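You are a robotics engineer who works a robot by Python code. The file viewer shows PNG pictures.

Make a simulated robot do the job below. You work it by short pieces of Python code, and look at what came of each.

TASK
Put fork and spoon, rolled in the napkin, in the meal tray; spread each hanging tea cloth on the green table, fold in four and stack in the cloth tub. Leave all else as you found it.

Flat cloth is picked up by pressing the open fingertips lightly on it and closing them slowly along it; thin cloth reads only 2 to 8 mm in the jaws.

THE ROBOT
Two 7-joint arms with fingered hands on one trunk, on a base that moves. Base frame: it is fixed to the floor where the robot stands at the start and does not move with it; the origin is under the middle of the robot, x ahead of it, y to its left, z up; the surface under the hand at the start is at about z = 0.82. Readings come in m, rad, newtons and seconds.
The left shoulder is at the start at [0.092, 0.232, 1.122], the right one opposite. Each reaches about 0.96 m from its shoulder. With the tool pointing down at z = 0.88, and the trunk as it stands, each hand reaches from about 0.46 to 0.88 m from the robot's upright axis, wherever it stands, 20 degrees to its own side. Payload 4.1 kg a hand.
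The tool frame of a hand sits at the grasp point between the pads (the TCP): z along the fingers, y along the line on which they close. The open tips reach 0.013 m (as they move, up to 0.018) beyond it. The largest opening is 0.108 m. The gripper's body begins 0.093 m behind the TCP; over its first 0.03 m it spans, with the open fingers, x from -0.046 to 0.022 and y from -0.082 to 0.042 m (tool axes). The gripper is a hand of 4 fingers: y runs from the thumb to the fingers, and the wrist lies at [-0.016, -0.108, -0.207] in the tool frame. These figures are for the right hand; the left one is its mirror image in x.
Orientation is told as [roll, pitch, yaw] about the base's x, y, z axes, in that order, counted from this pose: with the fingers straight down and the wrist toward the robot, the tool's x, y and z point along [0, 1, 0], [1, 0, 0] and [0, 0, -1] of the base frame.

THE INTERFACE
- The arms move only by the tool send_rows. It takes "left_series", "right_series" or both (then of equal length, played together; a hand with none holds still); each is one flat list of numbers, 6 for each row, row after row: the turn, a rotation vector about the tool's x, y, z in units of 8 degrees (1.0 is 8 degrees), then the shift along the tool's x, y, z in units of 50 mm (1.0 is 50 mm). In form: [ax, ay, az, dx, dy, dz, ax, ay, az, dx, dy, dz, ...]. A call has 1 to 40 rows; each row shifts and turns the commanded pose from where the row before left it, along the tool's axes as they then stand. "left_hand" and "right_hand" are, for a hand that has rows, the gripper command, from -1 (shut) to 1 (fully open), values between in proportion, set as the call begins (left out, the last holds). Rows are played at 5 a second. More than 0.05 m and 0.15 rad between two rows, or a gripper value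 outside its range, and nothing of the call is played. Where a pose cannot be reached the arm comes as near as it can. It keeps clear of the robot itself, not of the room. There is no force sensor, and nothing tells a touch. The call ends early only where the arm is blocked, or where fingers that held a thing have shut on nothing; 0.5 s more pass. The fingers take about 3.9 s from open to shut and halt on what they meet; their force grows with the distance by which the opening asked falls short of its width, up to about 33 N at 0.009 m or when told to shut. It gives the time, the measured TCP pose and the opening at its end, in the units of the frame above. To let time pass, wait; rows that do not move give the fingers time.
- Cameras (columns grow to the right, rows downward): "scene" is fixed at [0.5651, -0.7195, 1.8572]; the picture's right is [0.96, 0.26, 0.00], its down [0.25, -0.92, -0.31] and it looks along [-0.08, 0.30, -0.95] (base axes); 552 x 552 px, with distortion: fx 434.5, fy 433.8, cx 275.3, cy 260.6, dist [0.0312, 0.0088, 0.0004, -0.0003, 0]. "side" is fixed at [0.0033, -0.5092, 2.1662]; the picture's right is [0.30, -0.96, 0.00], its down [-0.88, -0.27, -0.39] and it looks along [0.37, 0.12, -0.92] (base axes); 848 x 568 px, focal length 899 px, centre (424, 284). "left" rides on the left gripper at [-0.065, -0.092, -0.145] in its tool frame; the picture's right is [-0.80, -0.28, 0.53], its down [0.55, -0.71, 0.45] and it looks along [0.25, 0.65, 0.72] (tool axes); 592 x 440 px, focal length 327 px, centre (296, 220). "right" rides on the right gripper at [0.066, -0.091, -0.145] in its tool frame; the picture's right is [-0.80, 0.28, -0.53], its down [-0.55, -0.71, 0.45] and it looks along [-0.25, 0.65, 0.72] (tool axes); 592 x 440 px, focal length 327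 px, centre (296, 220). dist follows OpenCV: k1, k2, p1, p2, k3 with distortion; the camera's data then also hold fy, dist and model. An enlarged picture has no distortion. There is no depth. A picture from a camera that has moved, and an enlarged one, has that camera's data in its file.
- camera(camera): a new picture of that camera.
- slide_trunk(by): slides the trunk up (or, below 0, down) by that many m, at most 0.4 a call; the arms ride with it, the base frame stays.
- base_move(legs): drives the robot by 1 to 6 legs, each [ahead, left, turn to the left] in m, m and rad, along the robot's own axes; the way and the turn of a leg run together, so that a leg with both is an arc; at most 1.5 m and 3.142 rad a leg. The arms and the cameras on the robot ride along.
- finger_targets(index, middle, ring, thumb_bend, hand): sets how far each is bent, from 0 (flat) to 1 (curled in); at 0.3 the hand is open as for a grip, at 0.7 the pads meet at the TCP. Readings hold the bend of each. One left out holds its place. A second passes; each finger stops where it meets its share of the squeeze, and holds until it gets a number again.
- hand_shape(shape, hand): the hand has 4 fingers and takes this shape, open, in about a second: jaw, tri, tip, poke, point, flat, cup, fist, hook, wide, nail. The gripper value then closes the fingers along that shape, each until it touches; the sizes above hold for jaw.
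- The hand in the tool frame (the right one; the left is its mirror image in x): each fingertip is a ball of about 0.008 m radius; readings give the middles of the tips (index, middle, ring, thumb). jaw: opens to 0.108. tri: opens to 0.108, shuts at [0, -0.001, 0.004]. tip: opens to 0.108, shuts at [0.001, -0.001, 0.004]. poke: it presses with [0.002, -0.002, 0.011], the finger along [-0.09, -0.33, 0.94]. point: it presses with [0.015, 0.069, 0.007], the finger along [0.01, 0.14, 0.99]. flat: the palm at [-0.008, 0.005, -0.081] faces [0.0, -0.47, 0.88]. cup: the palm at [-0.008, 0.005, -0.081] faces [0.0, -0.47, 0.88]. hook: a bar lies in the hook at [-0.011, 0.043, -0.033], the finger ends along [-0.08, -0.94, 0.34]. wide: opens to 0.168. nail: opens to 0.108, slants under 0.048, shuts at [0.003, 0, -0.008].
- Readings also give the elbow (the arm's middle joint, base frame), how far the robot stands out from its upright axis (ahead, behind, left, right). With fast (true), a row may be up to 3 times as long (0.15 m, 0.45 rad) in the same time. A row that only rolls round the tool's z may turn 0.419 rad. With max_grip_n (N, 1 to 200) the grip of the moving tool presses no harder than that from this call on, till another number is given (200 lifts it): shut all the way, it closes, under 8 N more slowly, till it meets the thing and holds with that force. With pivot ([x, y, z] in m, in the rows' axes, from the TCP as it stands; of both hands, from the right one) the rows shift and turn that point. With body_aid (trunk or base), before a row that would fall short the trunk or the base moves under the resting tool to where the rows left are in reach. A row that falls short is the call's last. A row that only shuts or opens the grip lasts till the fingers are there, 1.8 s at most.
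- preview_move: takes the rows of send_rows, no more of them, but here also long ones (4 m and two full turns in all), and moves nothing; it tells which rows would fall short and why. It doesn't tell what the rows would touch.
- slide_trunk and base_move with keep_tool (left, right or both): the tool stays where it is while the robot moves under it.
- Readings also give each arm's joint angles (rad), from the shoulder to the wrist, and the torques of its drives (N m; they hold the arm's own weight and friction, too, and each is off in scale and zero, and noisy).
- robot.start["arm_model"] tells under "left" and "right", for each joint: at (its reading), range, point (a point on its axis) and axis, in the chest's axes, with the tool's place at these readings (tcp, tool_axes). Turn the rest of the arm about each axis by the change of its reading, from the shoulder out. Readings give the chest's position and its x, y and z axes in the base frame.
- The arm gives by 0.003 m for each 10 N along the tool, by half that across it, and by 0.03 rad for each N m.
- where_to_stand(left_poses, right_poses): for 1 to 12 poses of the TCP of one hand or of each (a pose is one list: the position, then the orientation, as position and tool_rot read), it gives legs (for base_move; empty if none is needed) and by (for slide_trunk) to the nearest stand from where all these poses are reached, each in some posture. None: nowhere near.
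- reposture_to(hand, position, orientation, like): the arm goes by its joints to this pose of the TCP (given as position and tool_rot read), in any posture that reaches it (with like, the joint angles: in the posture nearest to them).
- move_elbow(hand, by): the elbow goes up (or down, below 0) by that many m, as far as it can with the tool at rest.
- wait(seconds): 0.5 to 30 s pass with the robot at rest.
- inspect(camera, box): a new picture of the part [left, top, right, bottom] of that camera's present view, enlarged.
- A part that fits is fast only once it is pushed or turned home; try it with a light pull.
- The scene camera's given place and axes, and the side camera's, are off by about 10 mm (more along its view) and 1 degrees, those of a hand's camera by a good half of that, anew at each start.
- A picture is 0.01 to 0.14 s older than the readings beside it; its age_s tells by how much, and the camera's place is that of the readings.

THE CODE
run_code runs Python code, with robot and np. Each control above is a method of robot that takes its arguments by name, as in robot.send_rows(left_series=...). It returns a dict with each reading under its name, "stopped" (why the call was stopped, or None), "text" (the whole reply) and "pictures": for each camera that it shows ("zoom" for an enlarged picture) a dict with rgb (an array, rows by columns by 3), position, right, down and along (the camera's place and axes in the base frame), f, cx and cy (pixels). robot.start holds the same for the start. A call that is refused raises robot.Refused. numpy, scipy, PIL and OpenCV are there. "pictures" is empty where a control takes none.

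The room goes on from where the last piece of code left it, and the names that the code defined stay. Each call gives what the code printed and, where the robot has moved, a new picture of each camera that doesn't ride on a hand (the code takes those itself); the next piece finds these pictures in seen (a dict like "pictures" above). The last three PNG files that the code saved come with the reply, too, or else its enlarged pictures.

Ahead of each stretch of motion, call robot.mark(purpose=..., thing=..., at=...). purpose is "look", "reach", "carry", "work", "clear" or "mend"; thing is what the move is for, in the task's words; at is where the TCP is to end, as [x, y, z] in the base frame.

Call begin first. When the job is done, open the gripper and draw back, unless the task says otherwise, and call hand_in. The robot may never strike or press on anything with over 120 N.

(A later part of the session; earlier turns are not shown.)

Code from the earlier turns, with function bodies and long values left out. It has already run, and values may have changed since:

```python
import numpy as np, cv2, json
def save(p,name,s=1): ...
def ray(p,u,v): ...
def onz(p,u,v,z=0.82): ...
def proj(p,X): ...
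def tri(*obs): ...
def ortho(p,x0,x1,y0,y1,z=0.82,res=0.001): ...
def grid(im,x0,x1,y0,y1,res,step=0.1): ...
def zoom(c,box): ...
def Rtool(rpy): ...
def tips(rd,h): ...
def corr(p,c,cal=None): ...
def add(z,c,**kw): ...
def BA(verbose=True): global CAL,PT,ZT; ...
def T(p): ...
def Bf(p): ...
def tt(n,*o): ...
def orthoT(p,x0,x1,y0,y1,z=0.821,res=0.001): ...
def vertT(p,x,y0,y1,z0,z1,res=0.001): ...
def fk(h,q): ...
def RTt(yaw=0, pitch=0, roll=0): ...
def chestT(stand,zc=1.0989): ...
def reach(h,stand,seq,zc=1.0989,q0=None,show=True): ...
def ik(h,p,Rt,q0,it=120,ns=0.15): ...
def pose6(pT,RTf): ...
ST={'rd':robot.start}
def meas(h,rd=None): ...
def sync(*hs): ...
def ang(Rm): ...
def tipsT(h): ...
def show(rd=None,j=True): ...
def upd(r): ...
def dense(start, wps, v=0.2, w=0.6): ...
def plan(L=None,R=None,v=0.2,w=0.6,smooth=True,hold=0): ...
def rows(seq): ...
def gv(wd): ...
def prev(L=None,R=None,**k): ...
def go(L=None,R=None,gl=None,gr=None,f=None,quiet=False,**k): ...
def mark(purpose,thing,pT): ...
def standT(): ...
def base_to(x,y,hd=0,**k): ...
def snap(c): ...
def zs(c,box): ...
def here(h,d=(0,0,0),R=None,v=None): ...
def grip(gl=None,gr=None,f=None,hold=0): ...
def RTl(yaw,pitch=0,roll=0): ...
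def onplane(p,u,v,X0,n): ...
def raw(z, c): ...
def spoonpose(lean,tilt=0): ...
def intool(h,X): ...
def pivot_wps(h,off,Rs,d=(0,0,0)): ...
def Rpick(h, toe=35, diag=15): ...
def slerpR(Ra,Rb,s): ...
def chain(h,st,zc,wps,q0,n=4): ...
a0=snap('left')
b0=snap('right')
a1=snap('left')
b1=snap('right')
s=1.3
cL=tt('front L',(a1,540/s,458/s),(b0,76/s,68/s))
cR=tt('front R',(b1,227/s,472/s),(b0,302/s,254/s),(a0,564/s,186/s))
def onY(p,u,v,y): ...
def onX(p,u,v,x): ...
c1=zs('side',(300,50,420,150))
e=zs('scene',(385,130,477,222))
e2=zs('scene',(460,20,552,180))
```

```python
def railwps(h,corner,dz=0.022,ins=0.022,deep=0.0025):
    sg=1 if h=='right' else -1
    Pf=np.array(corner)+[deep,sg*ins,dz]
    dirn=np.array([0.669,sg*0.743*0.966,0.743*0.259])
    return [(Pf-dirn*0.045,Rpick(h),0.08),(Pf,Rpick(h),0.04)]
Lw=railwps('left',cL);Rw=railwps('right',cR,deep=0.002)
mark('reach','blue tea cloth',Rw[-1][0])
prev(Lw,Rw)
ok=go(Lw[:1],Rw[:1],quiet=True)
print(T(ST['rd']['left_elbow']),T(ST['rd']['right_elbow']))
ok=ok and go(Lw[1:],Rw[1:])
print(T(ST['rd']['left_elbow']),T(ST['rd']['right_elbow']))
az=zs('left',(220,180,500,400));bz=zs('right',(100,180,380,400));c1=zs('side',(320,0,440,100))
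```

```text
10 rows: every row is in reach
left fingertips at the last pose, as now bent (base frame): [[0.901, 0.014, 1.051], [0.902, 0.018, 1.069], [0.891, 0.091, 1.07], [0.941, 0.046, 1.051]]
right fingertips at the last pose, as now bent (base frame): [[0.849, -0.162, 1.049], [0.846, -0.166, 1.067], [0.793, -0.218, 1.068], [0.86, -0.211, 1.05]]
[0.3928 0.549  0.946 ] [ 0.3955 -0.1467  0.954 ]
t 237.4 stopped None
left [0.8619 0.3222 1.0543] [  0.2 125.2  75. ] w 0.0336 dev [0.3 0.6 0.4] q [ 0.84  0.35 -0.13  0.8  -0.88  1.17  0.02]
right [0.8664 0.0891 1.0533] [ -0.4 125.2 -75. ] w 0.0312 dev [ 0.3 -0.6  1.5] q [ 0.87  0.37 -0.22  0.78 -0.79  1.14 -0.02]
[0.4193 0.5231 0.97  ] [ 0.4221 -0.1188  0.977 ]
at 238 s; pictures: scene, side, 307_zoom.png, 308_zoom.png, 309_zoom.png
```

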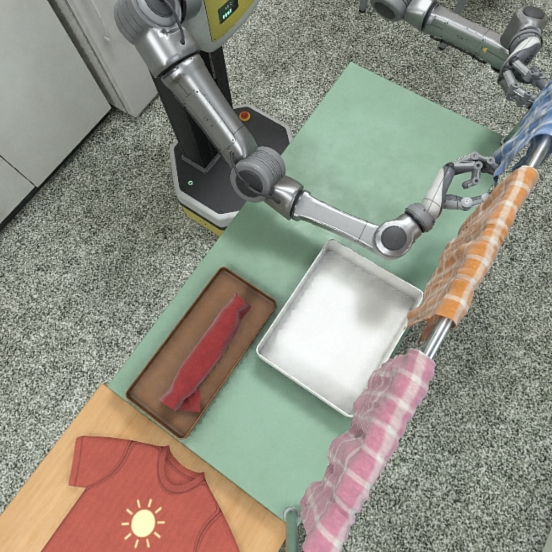

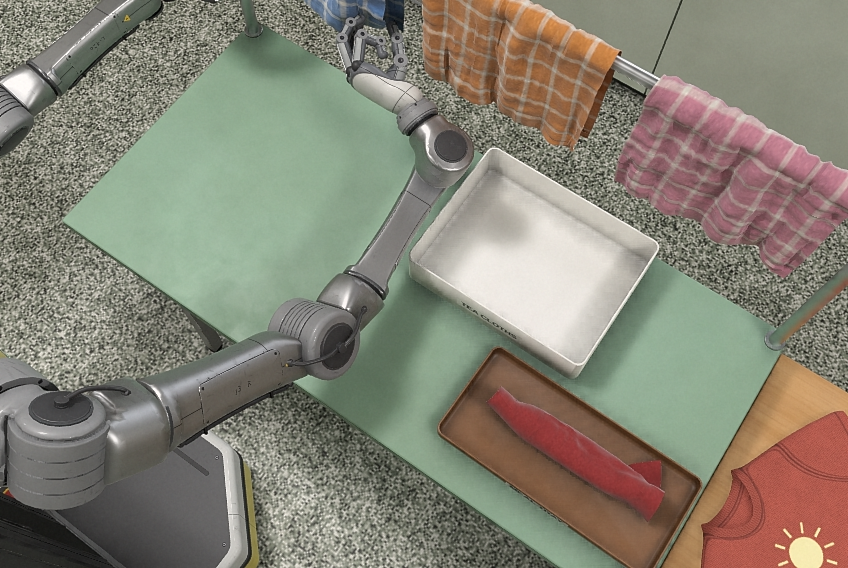

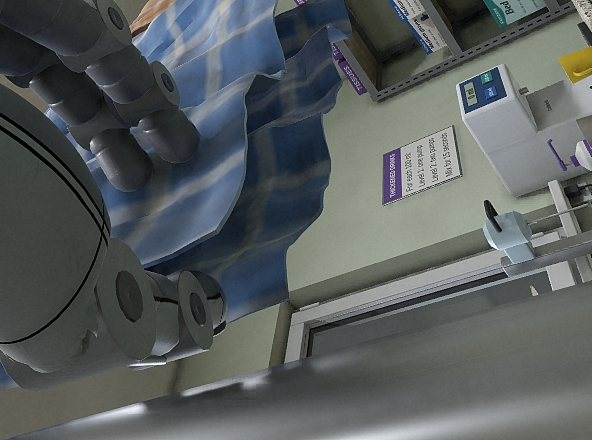

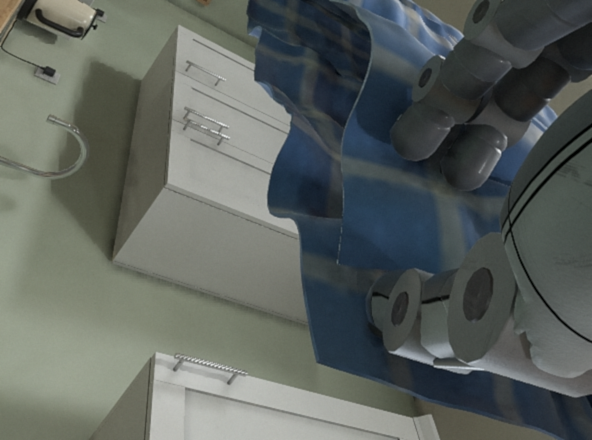

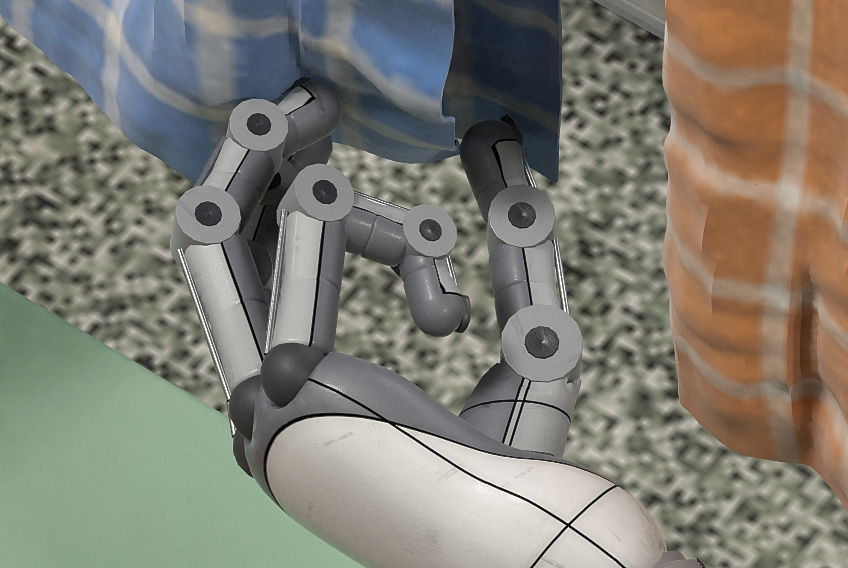

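```python
def tcp_from_thumb(Pth,Rm,w): return np.array(Pth)-Rm@np.array([0,-(w/2+0.008),0.003])
RL,RRr=Rpick('left',40),Rpick('right',40)
thL,thR=tipsT('left')[3],tipsT('right')[3];print(thL,thR)
ok=go([(tcp_from_thumb(thL+[0,0.001,0],RL,0.052),RL)],[(tcp_from_thumb(thR+[0,-0.002,0],RRr,0.052),RRr)],gl=0.052,gr=0.052,v=0.015,hold=3,quiet=True)
az=zs('left',(220,180,500,400));bz=zs('right',(100,180,380,400));c1=zs('side',(320,0,440,100))
```

```text
[0.878  0.342  1.0514] [0.8832 0.07   1.0503]
at 239 s; pictures: scene, side, 312_zoom.png, 313_zoom.png, 314_zoom.png
```

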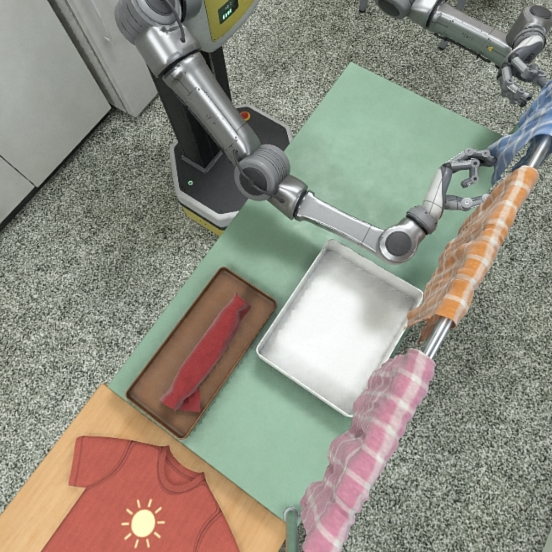

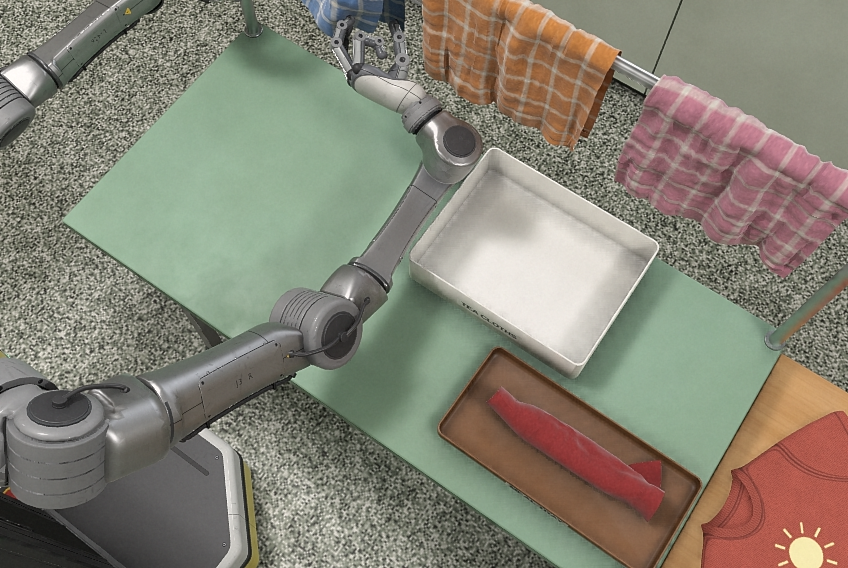

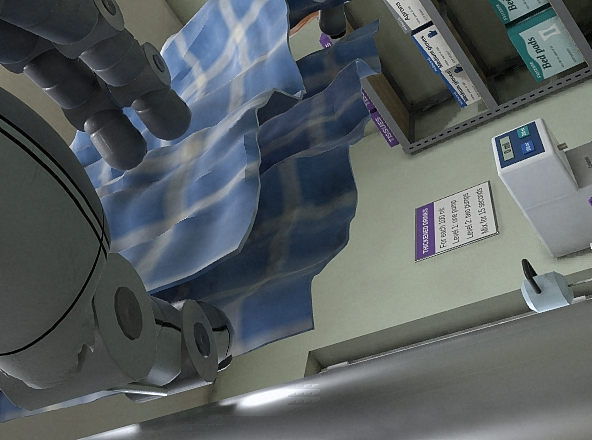

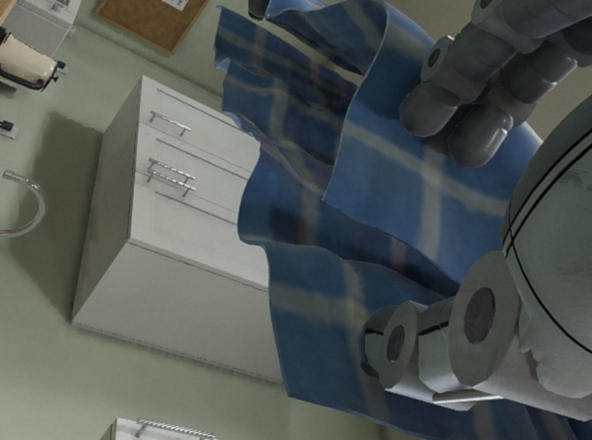

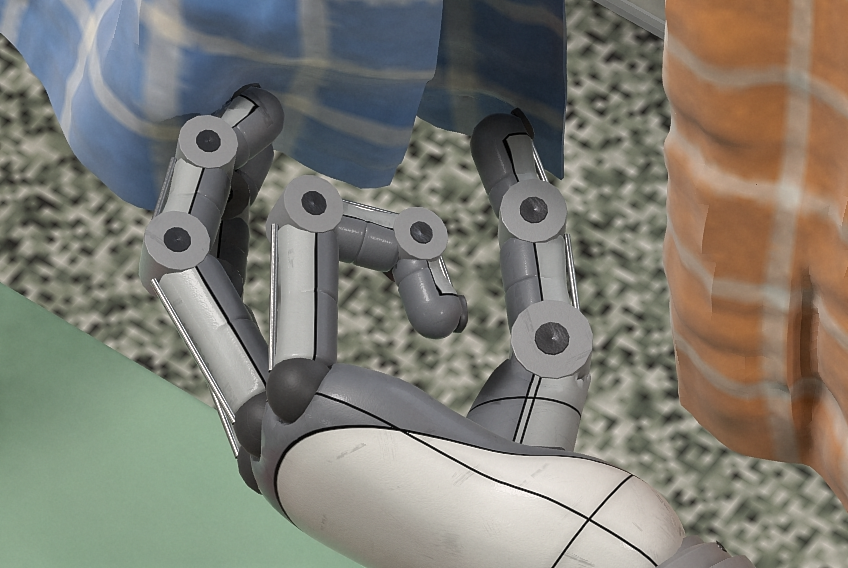

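```python
X=tt('R corner',(bz,325,199),(c1,388,186));print(intool('right',X))
X=tt('R edge up',(bz,440,292),(c1,415,117));print(intool('right',X))
print('L corner',T(onz(az,238,250,1.032)),intool('left',T(onz(az,238,250,1.032))))
for z in (1.045,1.055):print('L edge',intool('left',T(onz(az,150,292,z))))
print(tipsT('left'),tipsT('right'))
e=zs('scene',(470,60,552,220));a2=zs('left',(330,130,450,230));b2=zs('right',(170,130,290,230))
```

```text
R corner [0.8698 0.0969 1.0323] [0.0001, 0.0001]
[ 0.0262 -0.008   0.0071]
R edge up [0.8715 0.0838 1.0703] [0.003, 0.003]
[-0.0139 -0.0112  0.0066]
L corner [0.8632 0.3387 1.032 ] [-0.0199 -0.0247 -0.0085]
L edge [-0.0023 -0.0311 -0.0252]
L edge [ 0.0046 -0.0246 -0.0124]
[[0.8366 0.291  1.0554]
 [0.8355 0.2947 1.0742]
 [0.8128 0.3702 1.0721]
 [0.8774 0.345  1.0539]] [[0.8407 0.1233 1.0558]
 [0.8403 0.1173 1.0746]
 [0.8191 0.041  1.0714]
 [0.8832 0.067  1.0544]]
at 239 s; pictures: 316_zoom.png, 317_zoom.png, 318_zoom.png
```

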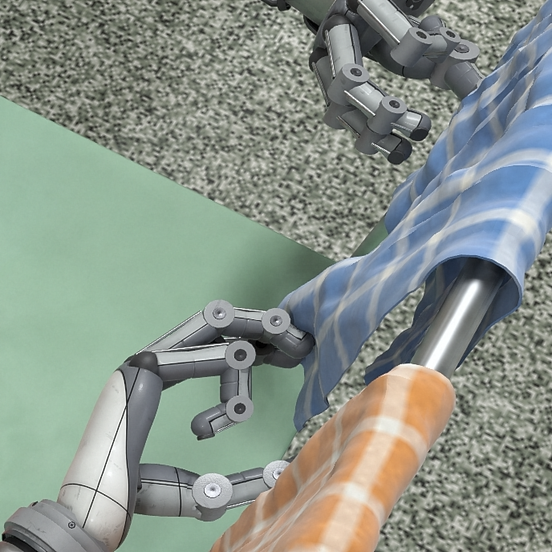

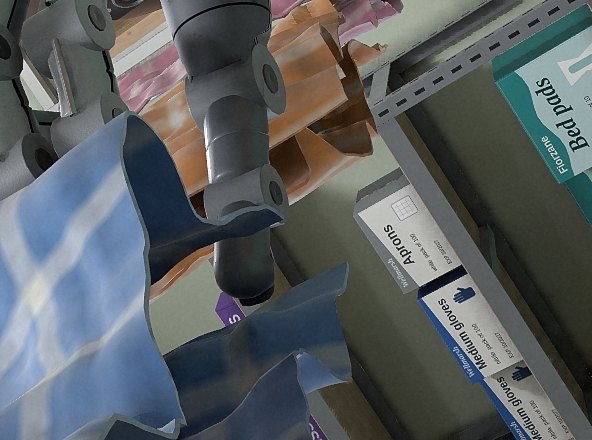

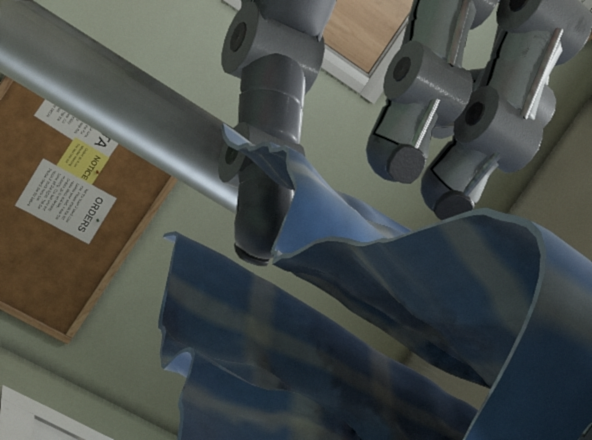

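```python
ok=go([here('left',(0.004,-0.001,0))],[here('right',(-0.002,-0.024,0))],gl=0,f=20,v=0.012,hold=2)
print(ST['rd']['left_fingertips'])
az=zs('left',(220,180,500,400));bz=zs('right',(100,180,380,400));c1=zs('side',(320,0,440,100))
```

```text
t 242.0 stopped None
left [0.8579 0.3192 1.0577] [ -0.9 129.1  75.1] w 0.0 dev [0.1 0.5 0.1] q [ 0.9   0.36 -0.16  0.7  -0.85  1.29 -0.02]
right [0.8572 0.0671 1.0578] [  0.  129.9 -74.9] w 0.0482 dev [ 0.2 -0.2  1.3] q [ 0.91  0.41 -0.23  0.68 -0.75  1.3  -0.04]
[[-0.0119, 0.0038, 0.0052], [0.0105, 0.0003, 0.0053], [0.0273, -0.0084, -0.0632], [-0.0008, -0.0069, 0.004]]
at 243 s; pictures: scene, side, 320_zoom.png, 321_zoom.png, 322_zoom.png
```

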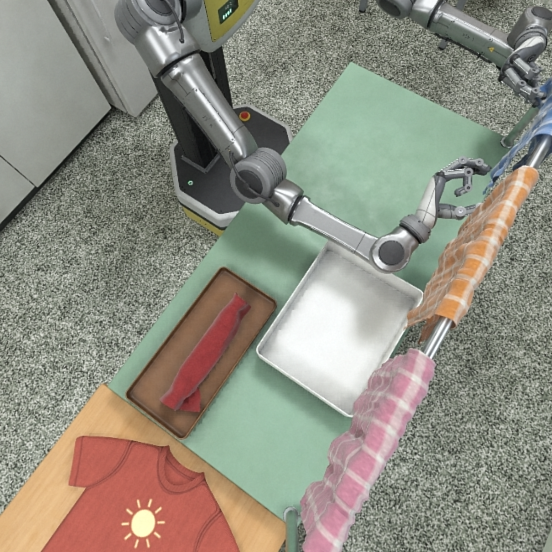

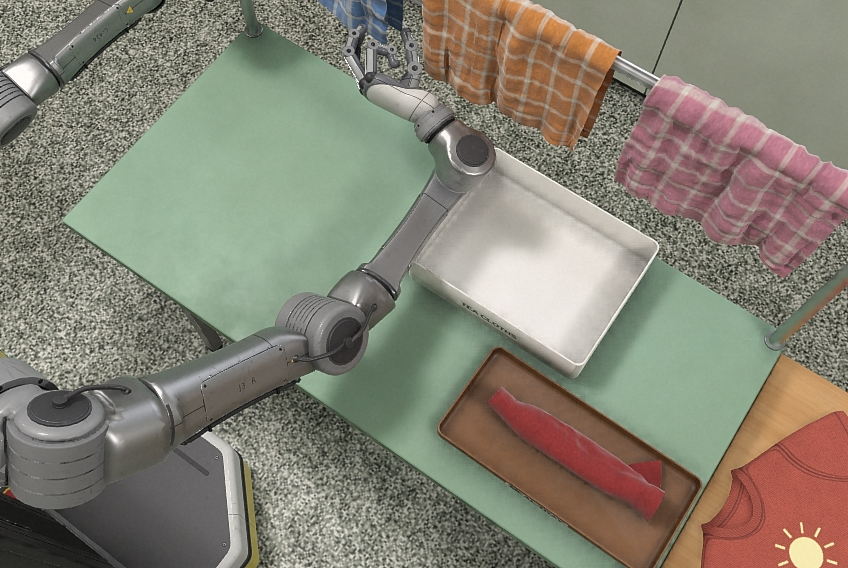

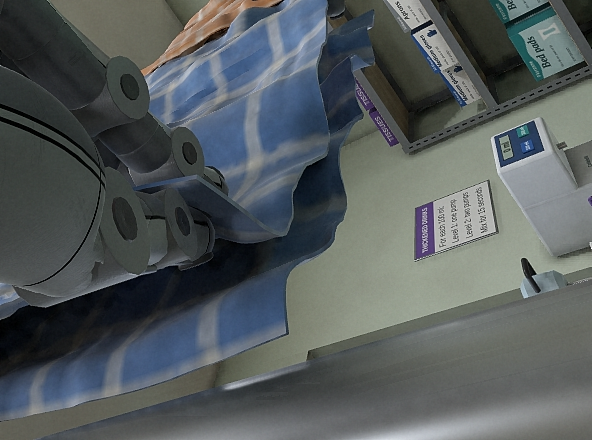

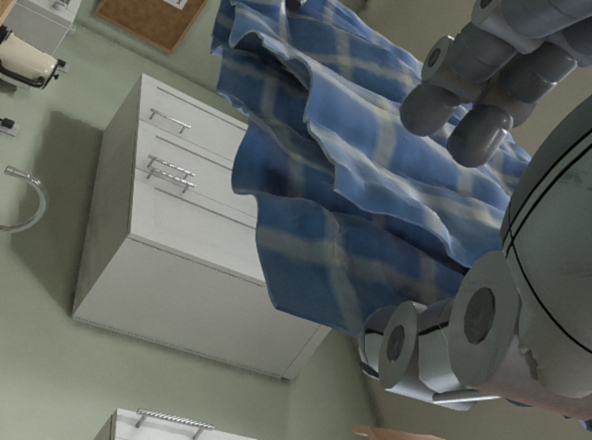

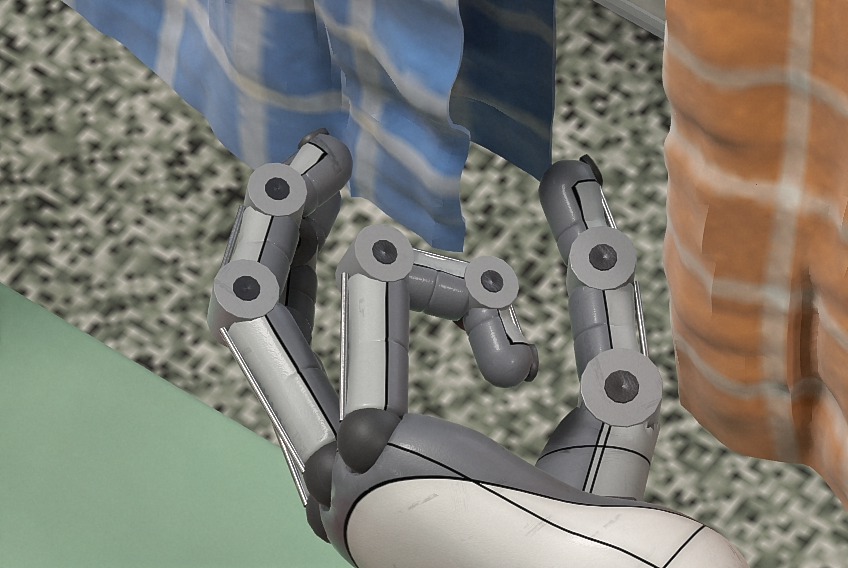

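```python
ok=go(R=[here('right',(0.005,0.021,-0.003))],gr=0,f=20,v=0.012,hold=3)
print(ST['rd']['right_fingertips'])
bz=zs('right',(100,180,380,400));c1=zs('side',(320,0,440,100))
```

```text
t 245.8 stopped None
left [0.8579 0.3193 1.0577] [ -0.9 129.1  75.1] w 0.0 dev [0.1 0.6 0.1] q [ 0.9   0.36 -0.16  0.7  -0.85  1.29 -0.02]
right [0.8617 0.0876 1.0549] [  0.  129.9 -74.9] w 0.0 dev [-0.3 -0.7  1.4] q [ 0.92  0.38 -0.24  0.66 -0.75  1.28 -0.06]
[[0.0131, 0.0018, 0.004], [-0.012, 0.0011, 0.0032], [-0.0275, -0.007, -0.0684], [0.0016, -0.0055, 0.0038]]
at 246 s; pictures: scene, side, 325_zoom.png, 326_zoom.png
```

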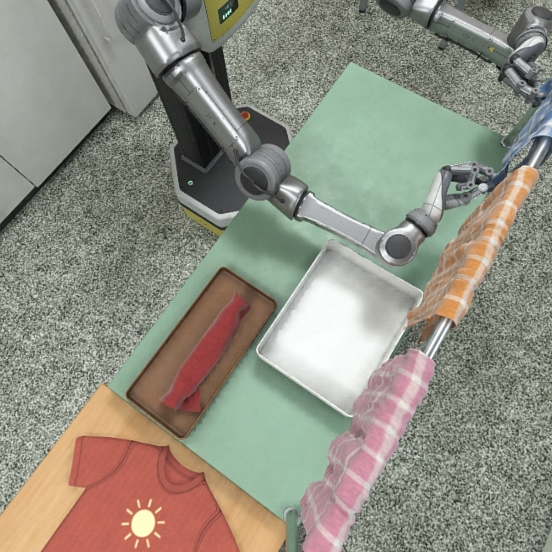

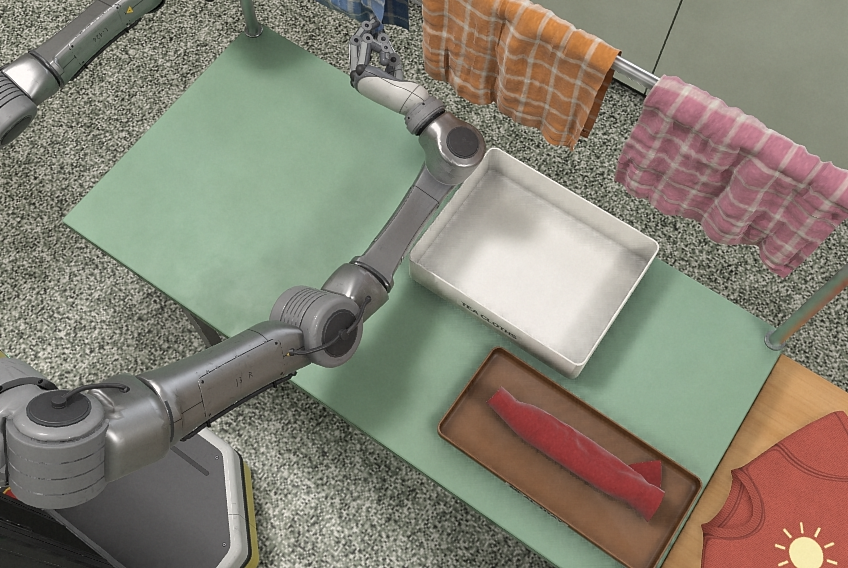

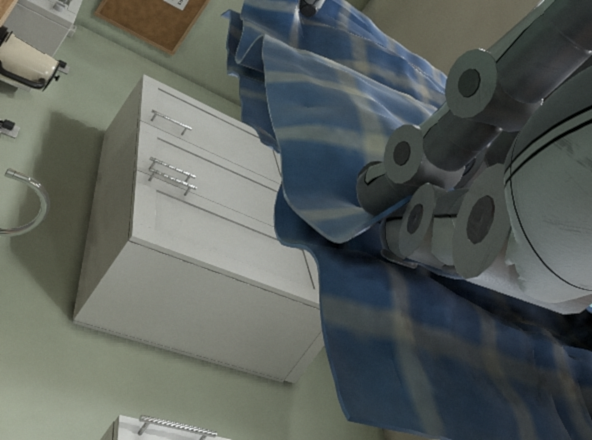

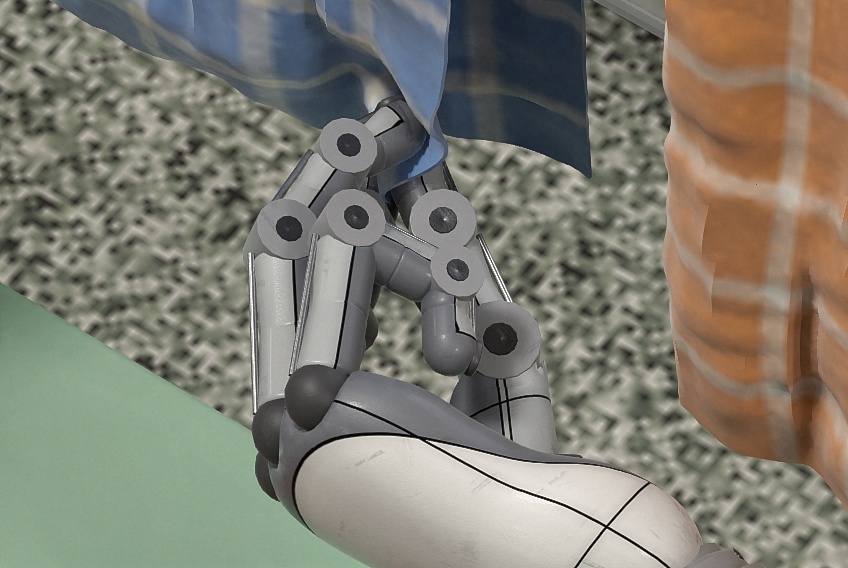

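```python
def RH(h,yaw,pitch): return RTt(yaw if h=='right' else -yaw,pitch)
def both(path,yc,**k):
    # path: (x, halfsep, z, Rfun)
    return [((x,yc+hs,z),f_('left')) for x,hs,z,f_ in path],[((x,yc-hs,z),f_('right')) for x,hs,z,f_ in path]
mid=lambda s:(lambda h:slerpR(Rpick(h,40),RH(h,50,55),s))
path=[(0.82,0.117,1.065,mid(0.08)),(0.76,0.12,1.10,mid(0.35)),(0.71,0.123,1.16,mid(0.7)),(0.68,0.125,1.24,mid(1))]
Lw,Rw=both(path,0.2035)
mark('carry','blue tea cloth',(0.85,0.075,1.31))
prev(Lw,Rw)
ok=go(Lw,Rw,v=0.14,w=0.55)
print(T(ST['rd']['left_elbow']),T(ST['rd']['right_elbow']))
a=snap('left');b=snap('right');save(np.hstack([a['rgb'],b['rgb']]),'o1.png',1.3)
```

```text
13 rows: every row is in reach
left fingertips at the last pose, as now bent (base frame): [[0.741, 0.088, 1.24], [0.759, 0.096, 1.238], [0.752, 0.164, 1.277], [0.748, 0.097, 1.233]]
right fingertips at the last pose, as now bent (base frame): [[0.666, -0.126, 1.241], [0.678, -0.149, 1.241], [0.632, -0.194, 1.276], [0.669, -0.138, 1.235]]
t 250.3 stopped None
left [0.6787 0.3288 1.24  ] [-49.9  54.9   0.2] w 0.0 dev [-1.3  0.3  0. ] q [ 1.    1.24 -0.71  1.83 -1.14  0.22  2.71]
right [0.6791 0.0784 1.2419] [49.7 55.1 -0.2] w 0.0 dev [-0.9 -0.1  1.9] q [ 1.09  1.3  -0.91  1.88 -0.73  0.08  2.34]
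[0.3312 0.7562 1.169 ] [ 0.3233 -0.3541  1.196 ]
at 250 s; pictures: scene, side, o1.png
```

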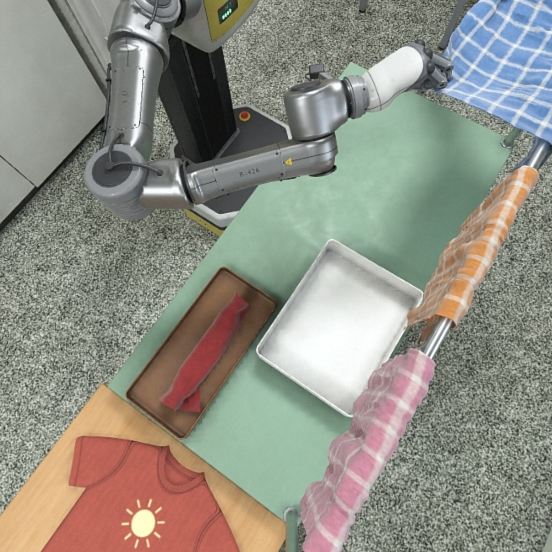

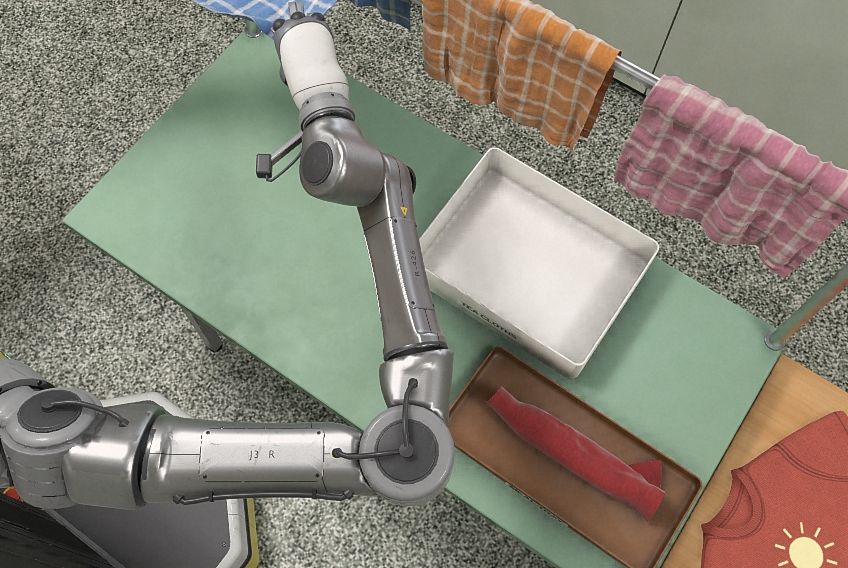

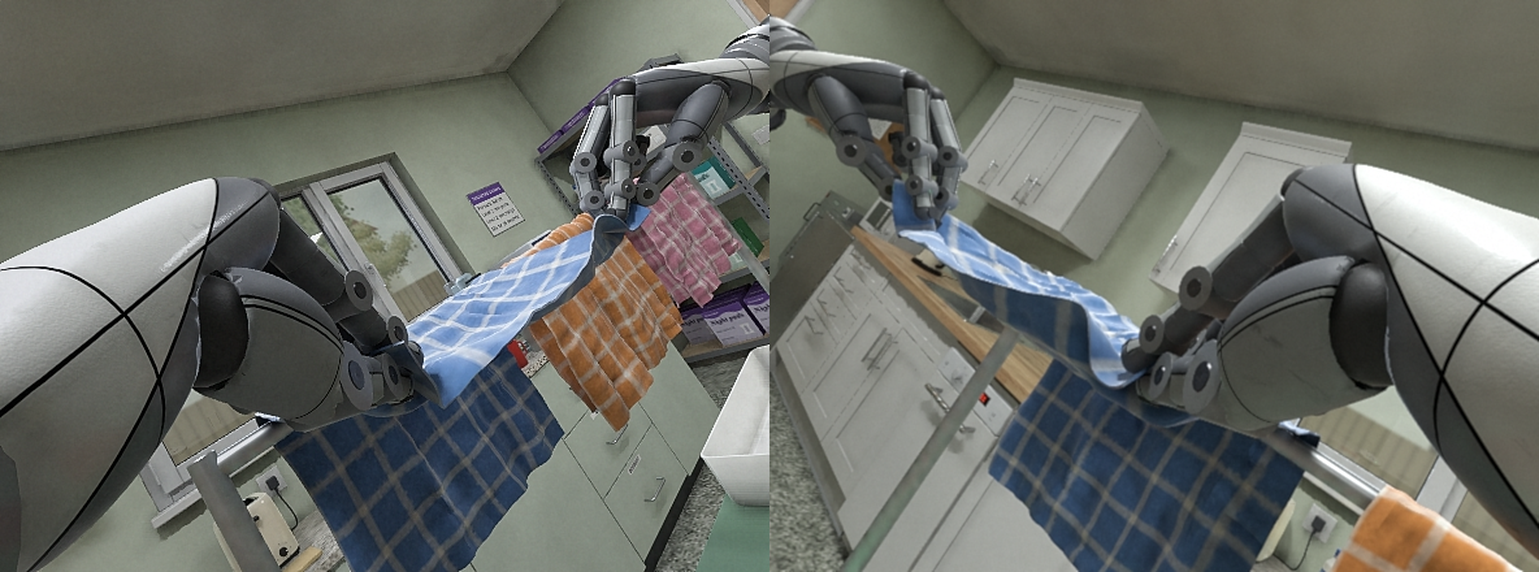

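```python
F=lambda y,p_:(lambda h:RH(h,y,p_))
path=[(0.655,0.127,1.32,F(46,52)),(0.62,0.128,1.42,F(42,52))]
Lw,Rw=both(path,0.2035)
prev(Lw,Rw)
ok=go(Lw,Rw,v=0.12)
if ok:
    r=base_to(-0.11,0.2,0);show()
a=snap('left');b=snap('right');save(np.hstack([a['rgb'],b['rgb']]),'o1.png',1.3)
```

```text
5 rows: every row is in reach
left fingertips at the last pose, as now bent (base frame): [[0.686, 0.109, 1.419], [0.702, 0.12, 1.417], [0.687, 0.183, 1.461], [0.691, 0.118, 1.414]]
right fingertips at the last pose, as now bent (base frame): [[0.61, -0.11, 1.421], [0.618, -0.133, 1.42], [0.568, -0.171, 1.462], [0.61, -0.122, 1.416]]
t 253.2 stopped None
left [0.6176 0.331  1.4209] [-42.3  52.1  -0.1] w 0.0 dev [-2.4 -0.5  0.9] q [ 2.33  1.54 -1.94  1.92 -0.71  0.07  2.86]
right [0.6177 0.0763 1.4224] [41.9 52.3  0. ] w 0.0 dev [-2.3  0.8  2.4] q [ 2.35  1.53 -1.98  1.93 -0.62  0.04  2.77]
stand [-0.1088  0.205  -0.2211] None
t 255.3 stopped None
left [0.4846 0.332  1.4204] [-42.1  52.1  -0.1] w 0.0 dev [0. 0. 0.] q [ 2.33  1.54 -1.94  1.92 -0.71  0.07  2.85]
right [0.4841 0.0771 1.4219] [42.1 52.  -0.1] w 0.0 dev [0. 0. 0.] q [ 2.35  1.53 -1.98  1.93 -0.62  0.05  2.77]
at 256 s; pictures: scene, side, o1.png
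```

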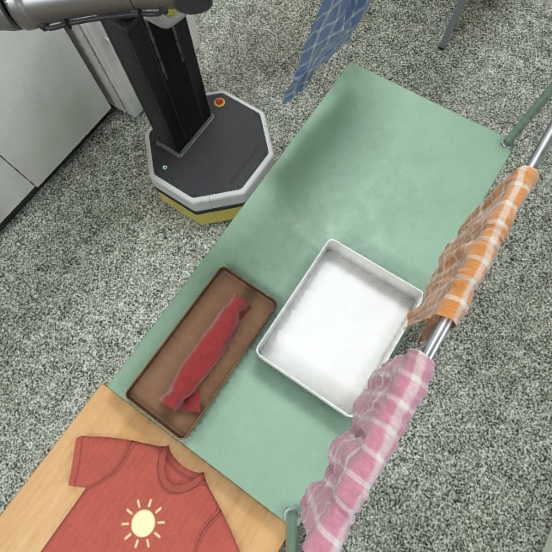

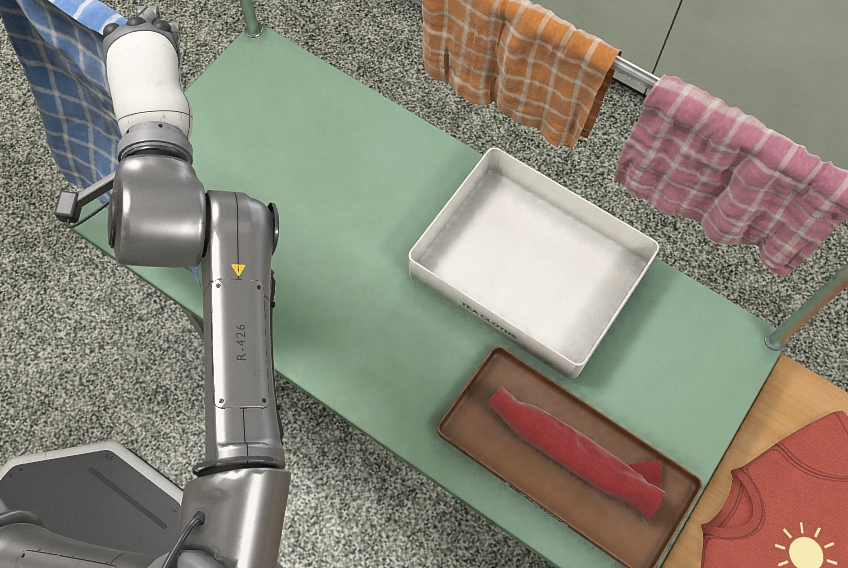

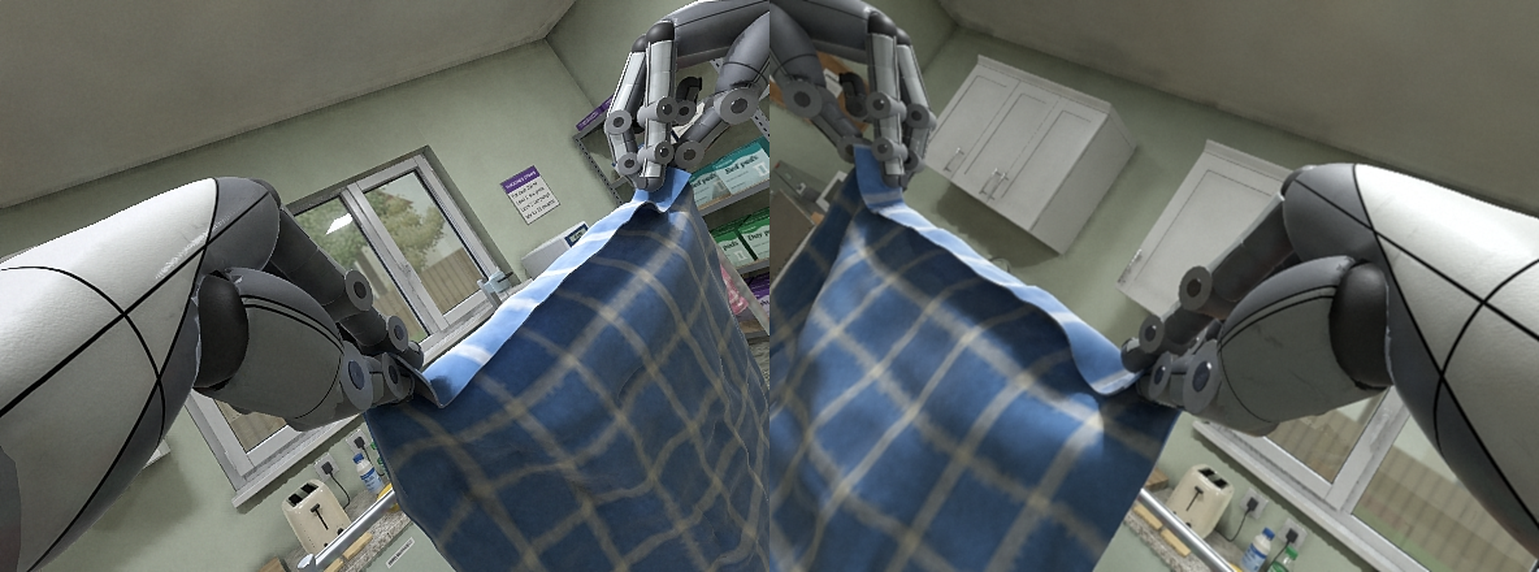

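```python
YC=0.195
fw=[(0.66,0.128,1.36,F(40,50)),(0.852,0.128,1.315,F(36,52))]
lay=[(0.80,0.128,1.25,F(37,51)),(0.60,0.128,1.04,F(42,48)),(0.43,0.128,0.865,F(45,45)),(0.39,0.128,0.835,F(45,45))]
Lw,Rw=both(fw,YC);prev(Lw,Rw)
Lw,Rw=both(fw+lay,YC);prev(Lw,Rw)
for i in range(3):
    Sn=snap('scene');save(Sn['rgb'][0:150,230:430],'s%d.png'%i,2)
print(ST['rd']['chest position'],T(ST['rd']['left_elbow']))
```

```text
10 rows: every row is in reach
left fingertips at the last pose, as now bent (base frame): [[0.906, 0.026, 1.315], [0.921, 0.039, 1.312], [0.899, 0.101, 1.355], [0.91, 0.036, 1.309]]
right fingertips at the last pose, as now bent (base frame): [[0.83, -0.192, 1.314], [0.836, -0.217, 1.313], [0.783, -0.249, 1.356], [0.83, -0.204, 1.31]]
27 rows: every row is in reach
left fingertips at the last pose, as now bent (base frame): [[0.466, 0.172, 0.834], [0.483, 0.184, 0.831], [0.474, 0.242, 0.882], [0.472, 0.182, 0.829]]
right fingertips at the last pose, as now bent (base frame): [[0.391, -0.046, 0.833], [0.4, -0.07, 0.832], [0.357, -0.108, 0.882], [0.391, -0.058, 0.829]]
[-0.0353, 0.2262, 1.1787] [0.0963 0.7402 1.41  ]
at 260 s; pictures: scene, side, s0.png, s1.png, s2.png
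```

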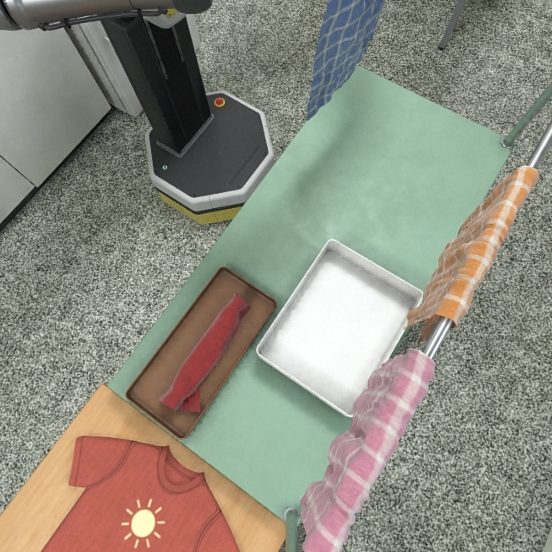

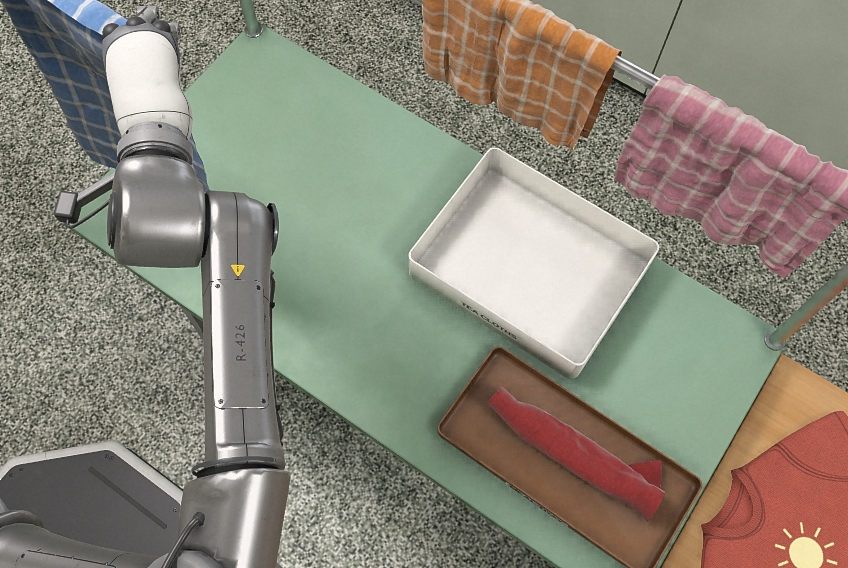

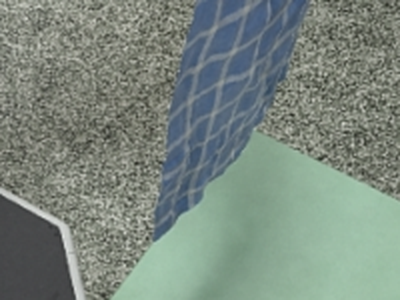

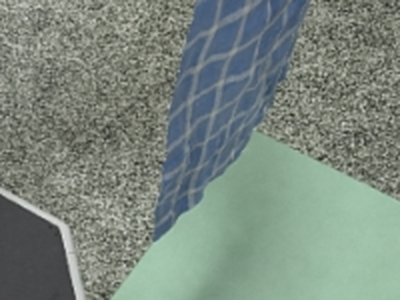

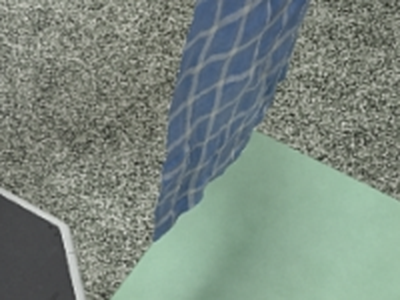

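```python
Lw,Rw=both(fw,YC)
ok=go(Lw,Rw,v=0.15)
upd(robot.wait(seconds=1.0))
e=zs('scene',(392,20,552,220));c1=zs('side',(220,0,460,160))
```

```text
t 264.0 stopped None
left [0.8526 0.3232 1.3149] [-36.1  51.9   0.1] w 0.0 dev [ 0.6  0.2 -0.1] q [ 1.61  0.63 -1.22  0.48 -0.35  0.47  1.93]
right [0.8525 0.0669 1.3159] [36. 52.  0.] w 0.0 dev [ 0.5 -0.1  0.9] q [ 1.61  0.65 -1.26  0.48 -0.27  0.49  1.9 ]
at 266 s; pictures: scene, side, 347_zoom.png, 348_zoom.png
```

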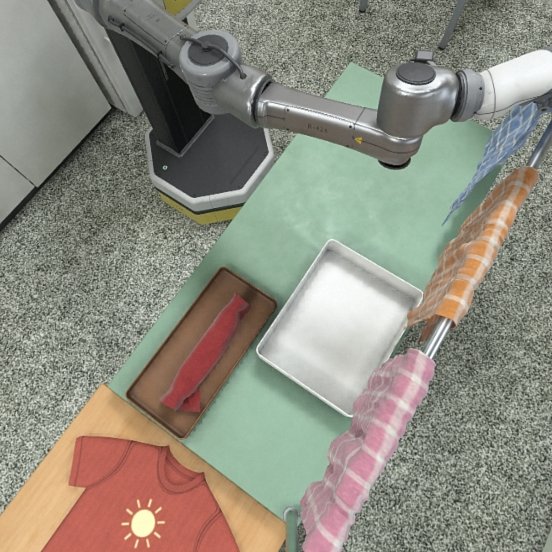

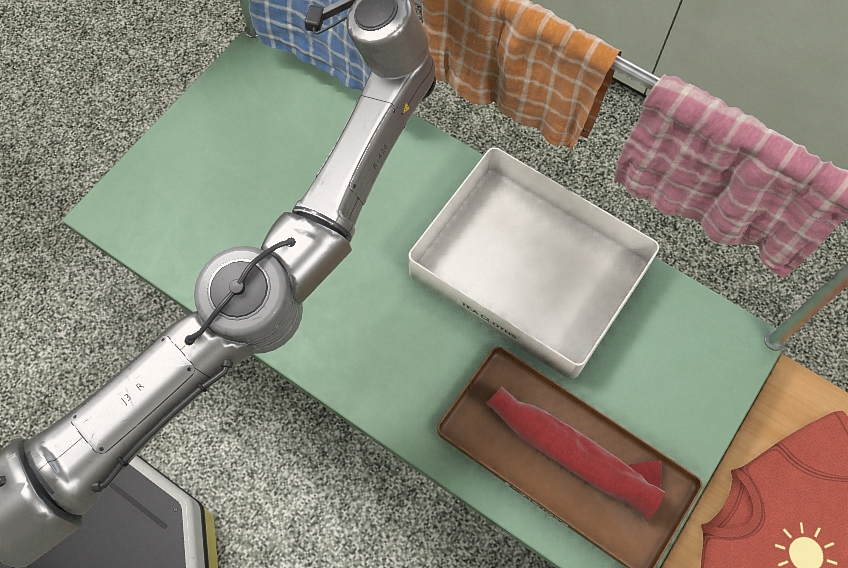

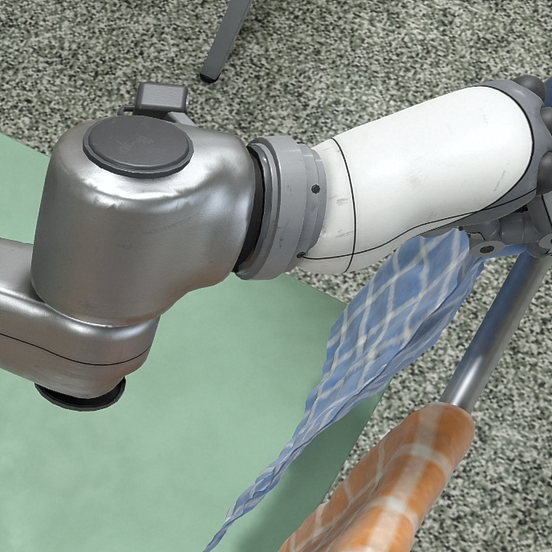

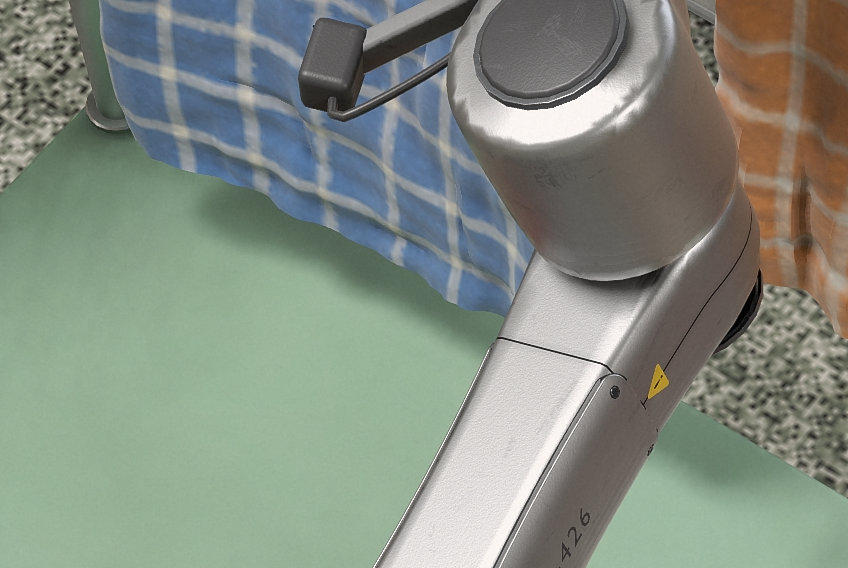

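```python
Sn=snap('scene');print(onX(Sn,443,224,0.85),onY(Sn,443,224,0.045),onY(c1,150,157,0.345),onX(c1,450,303,0.85))
lay=[(0.849,0.128,1.282,F(36,52)),(0.80,0.128,1.237,F(37,51)),(0.60,0.128,1.04,F(42,48)),(0.45,0.128,0.895,F(45,45)),(0.41,0.128,0.853,F(45,45))]
Lw,Rw=both(lay,YC)
mark('work','blue tea cloth',(0.39,0.067,0.838))
ok=go(Lw,Rw,v=0.2)
print(T(ST['rd']['left_elbow']),T(ST['rd']['right_elbow']))
def top(name='o1.png',B=(0.33,0.95,-0.05,0.43),z=0.823,res=0.001):
    sc=zs('scene',(255,45,525,315));sd=zs('side',(50,0,480,400))
    save(np.hstack([grid(orthoT(p,*B,z=z,res=res),*B,res,0.05) for p in (sc,sd)]),name,1.3);return sc,sd
sc,sd=top()
```

```text
[0.85   0.1212 0.7597] [0.8386 0.045  0.8937] [0.8522 0.345  0.8381] [0.85   0.1477 0.8742]
t 271.1 stopped None
left [0.409  0.3237 0.852 ] [-44.9  45.1   0.1] w 0.0 dev [-1.   0.7 -1. ] q [ 0.12  0.9  -0.72  2.   -1.03 -0.03  1.76]
right [0.4095 0.0668 0.8521] [44.9 45.   0.2] w 0.0 dev [-0.5 -0.2 -0.9] q [ 0.07  0.9  -0.68  2.   -0.86 -0.    1.57]
[0.0264 0.7286 0.93  ] [ 0.0102 -0.3222  0.927 ]
at 271 s; pictures: scene, side, o1.png
```

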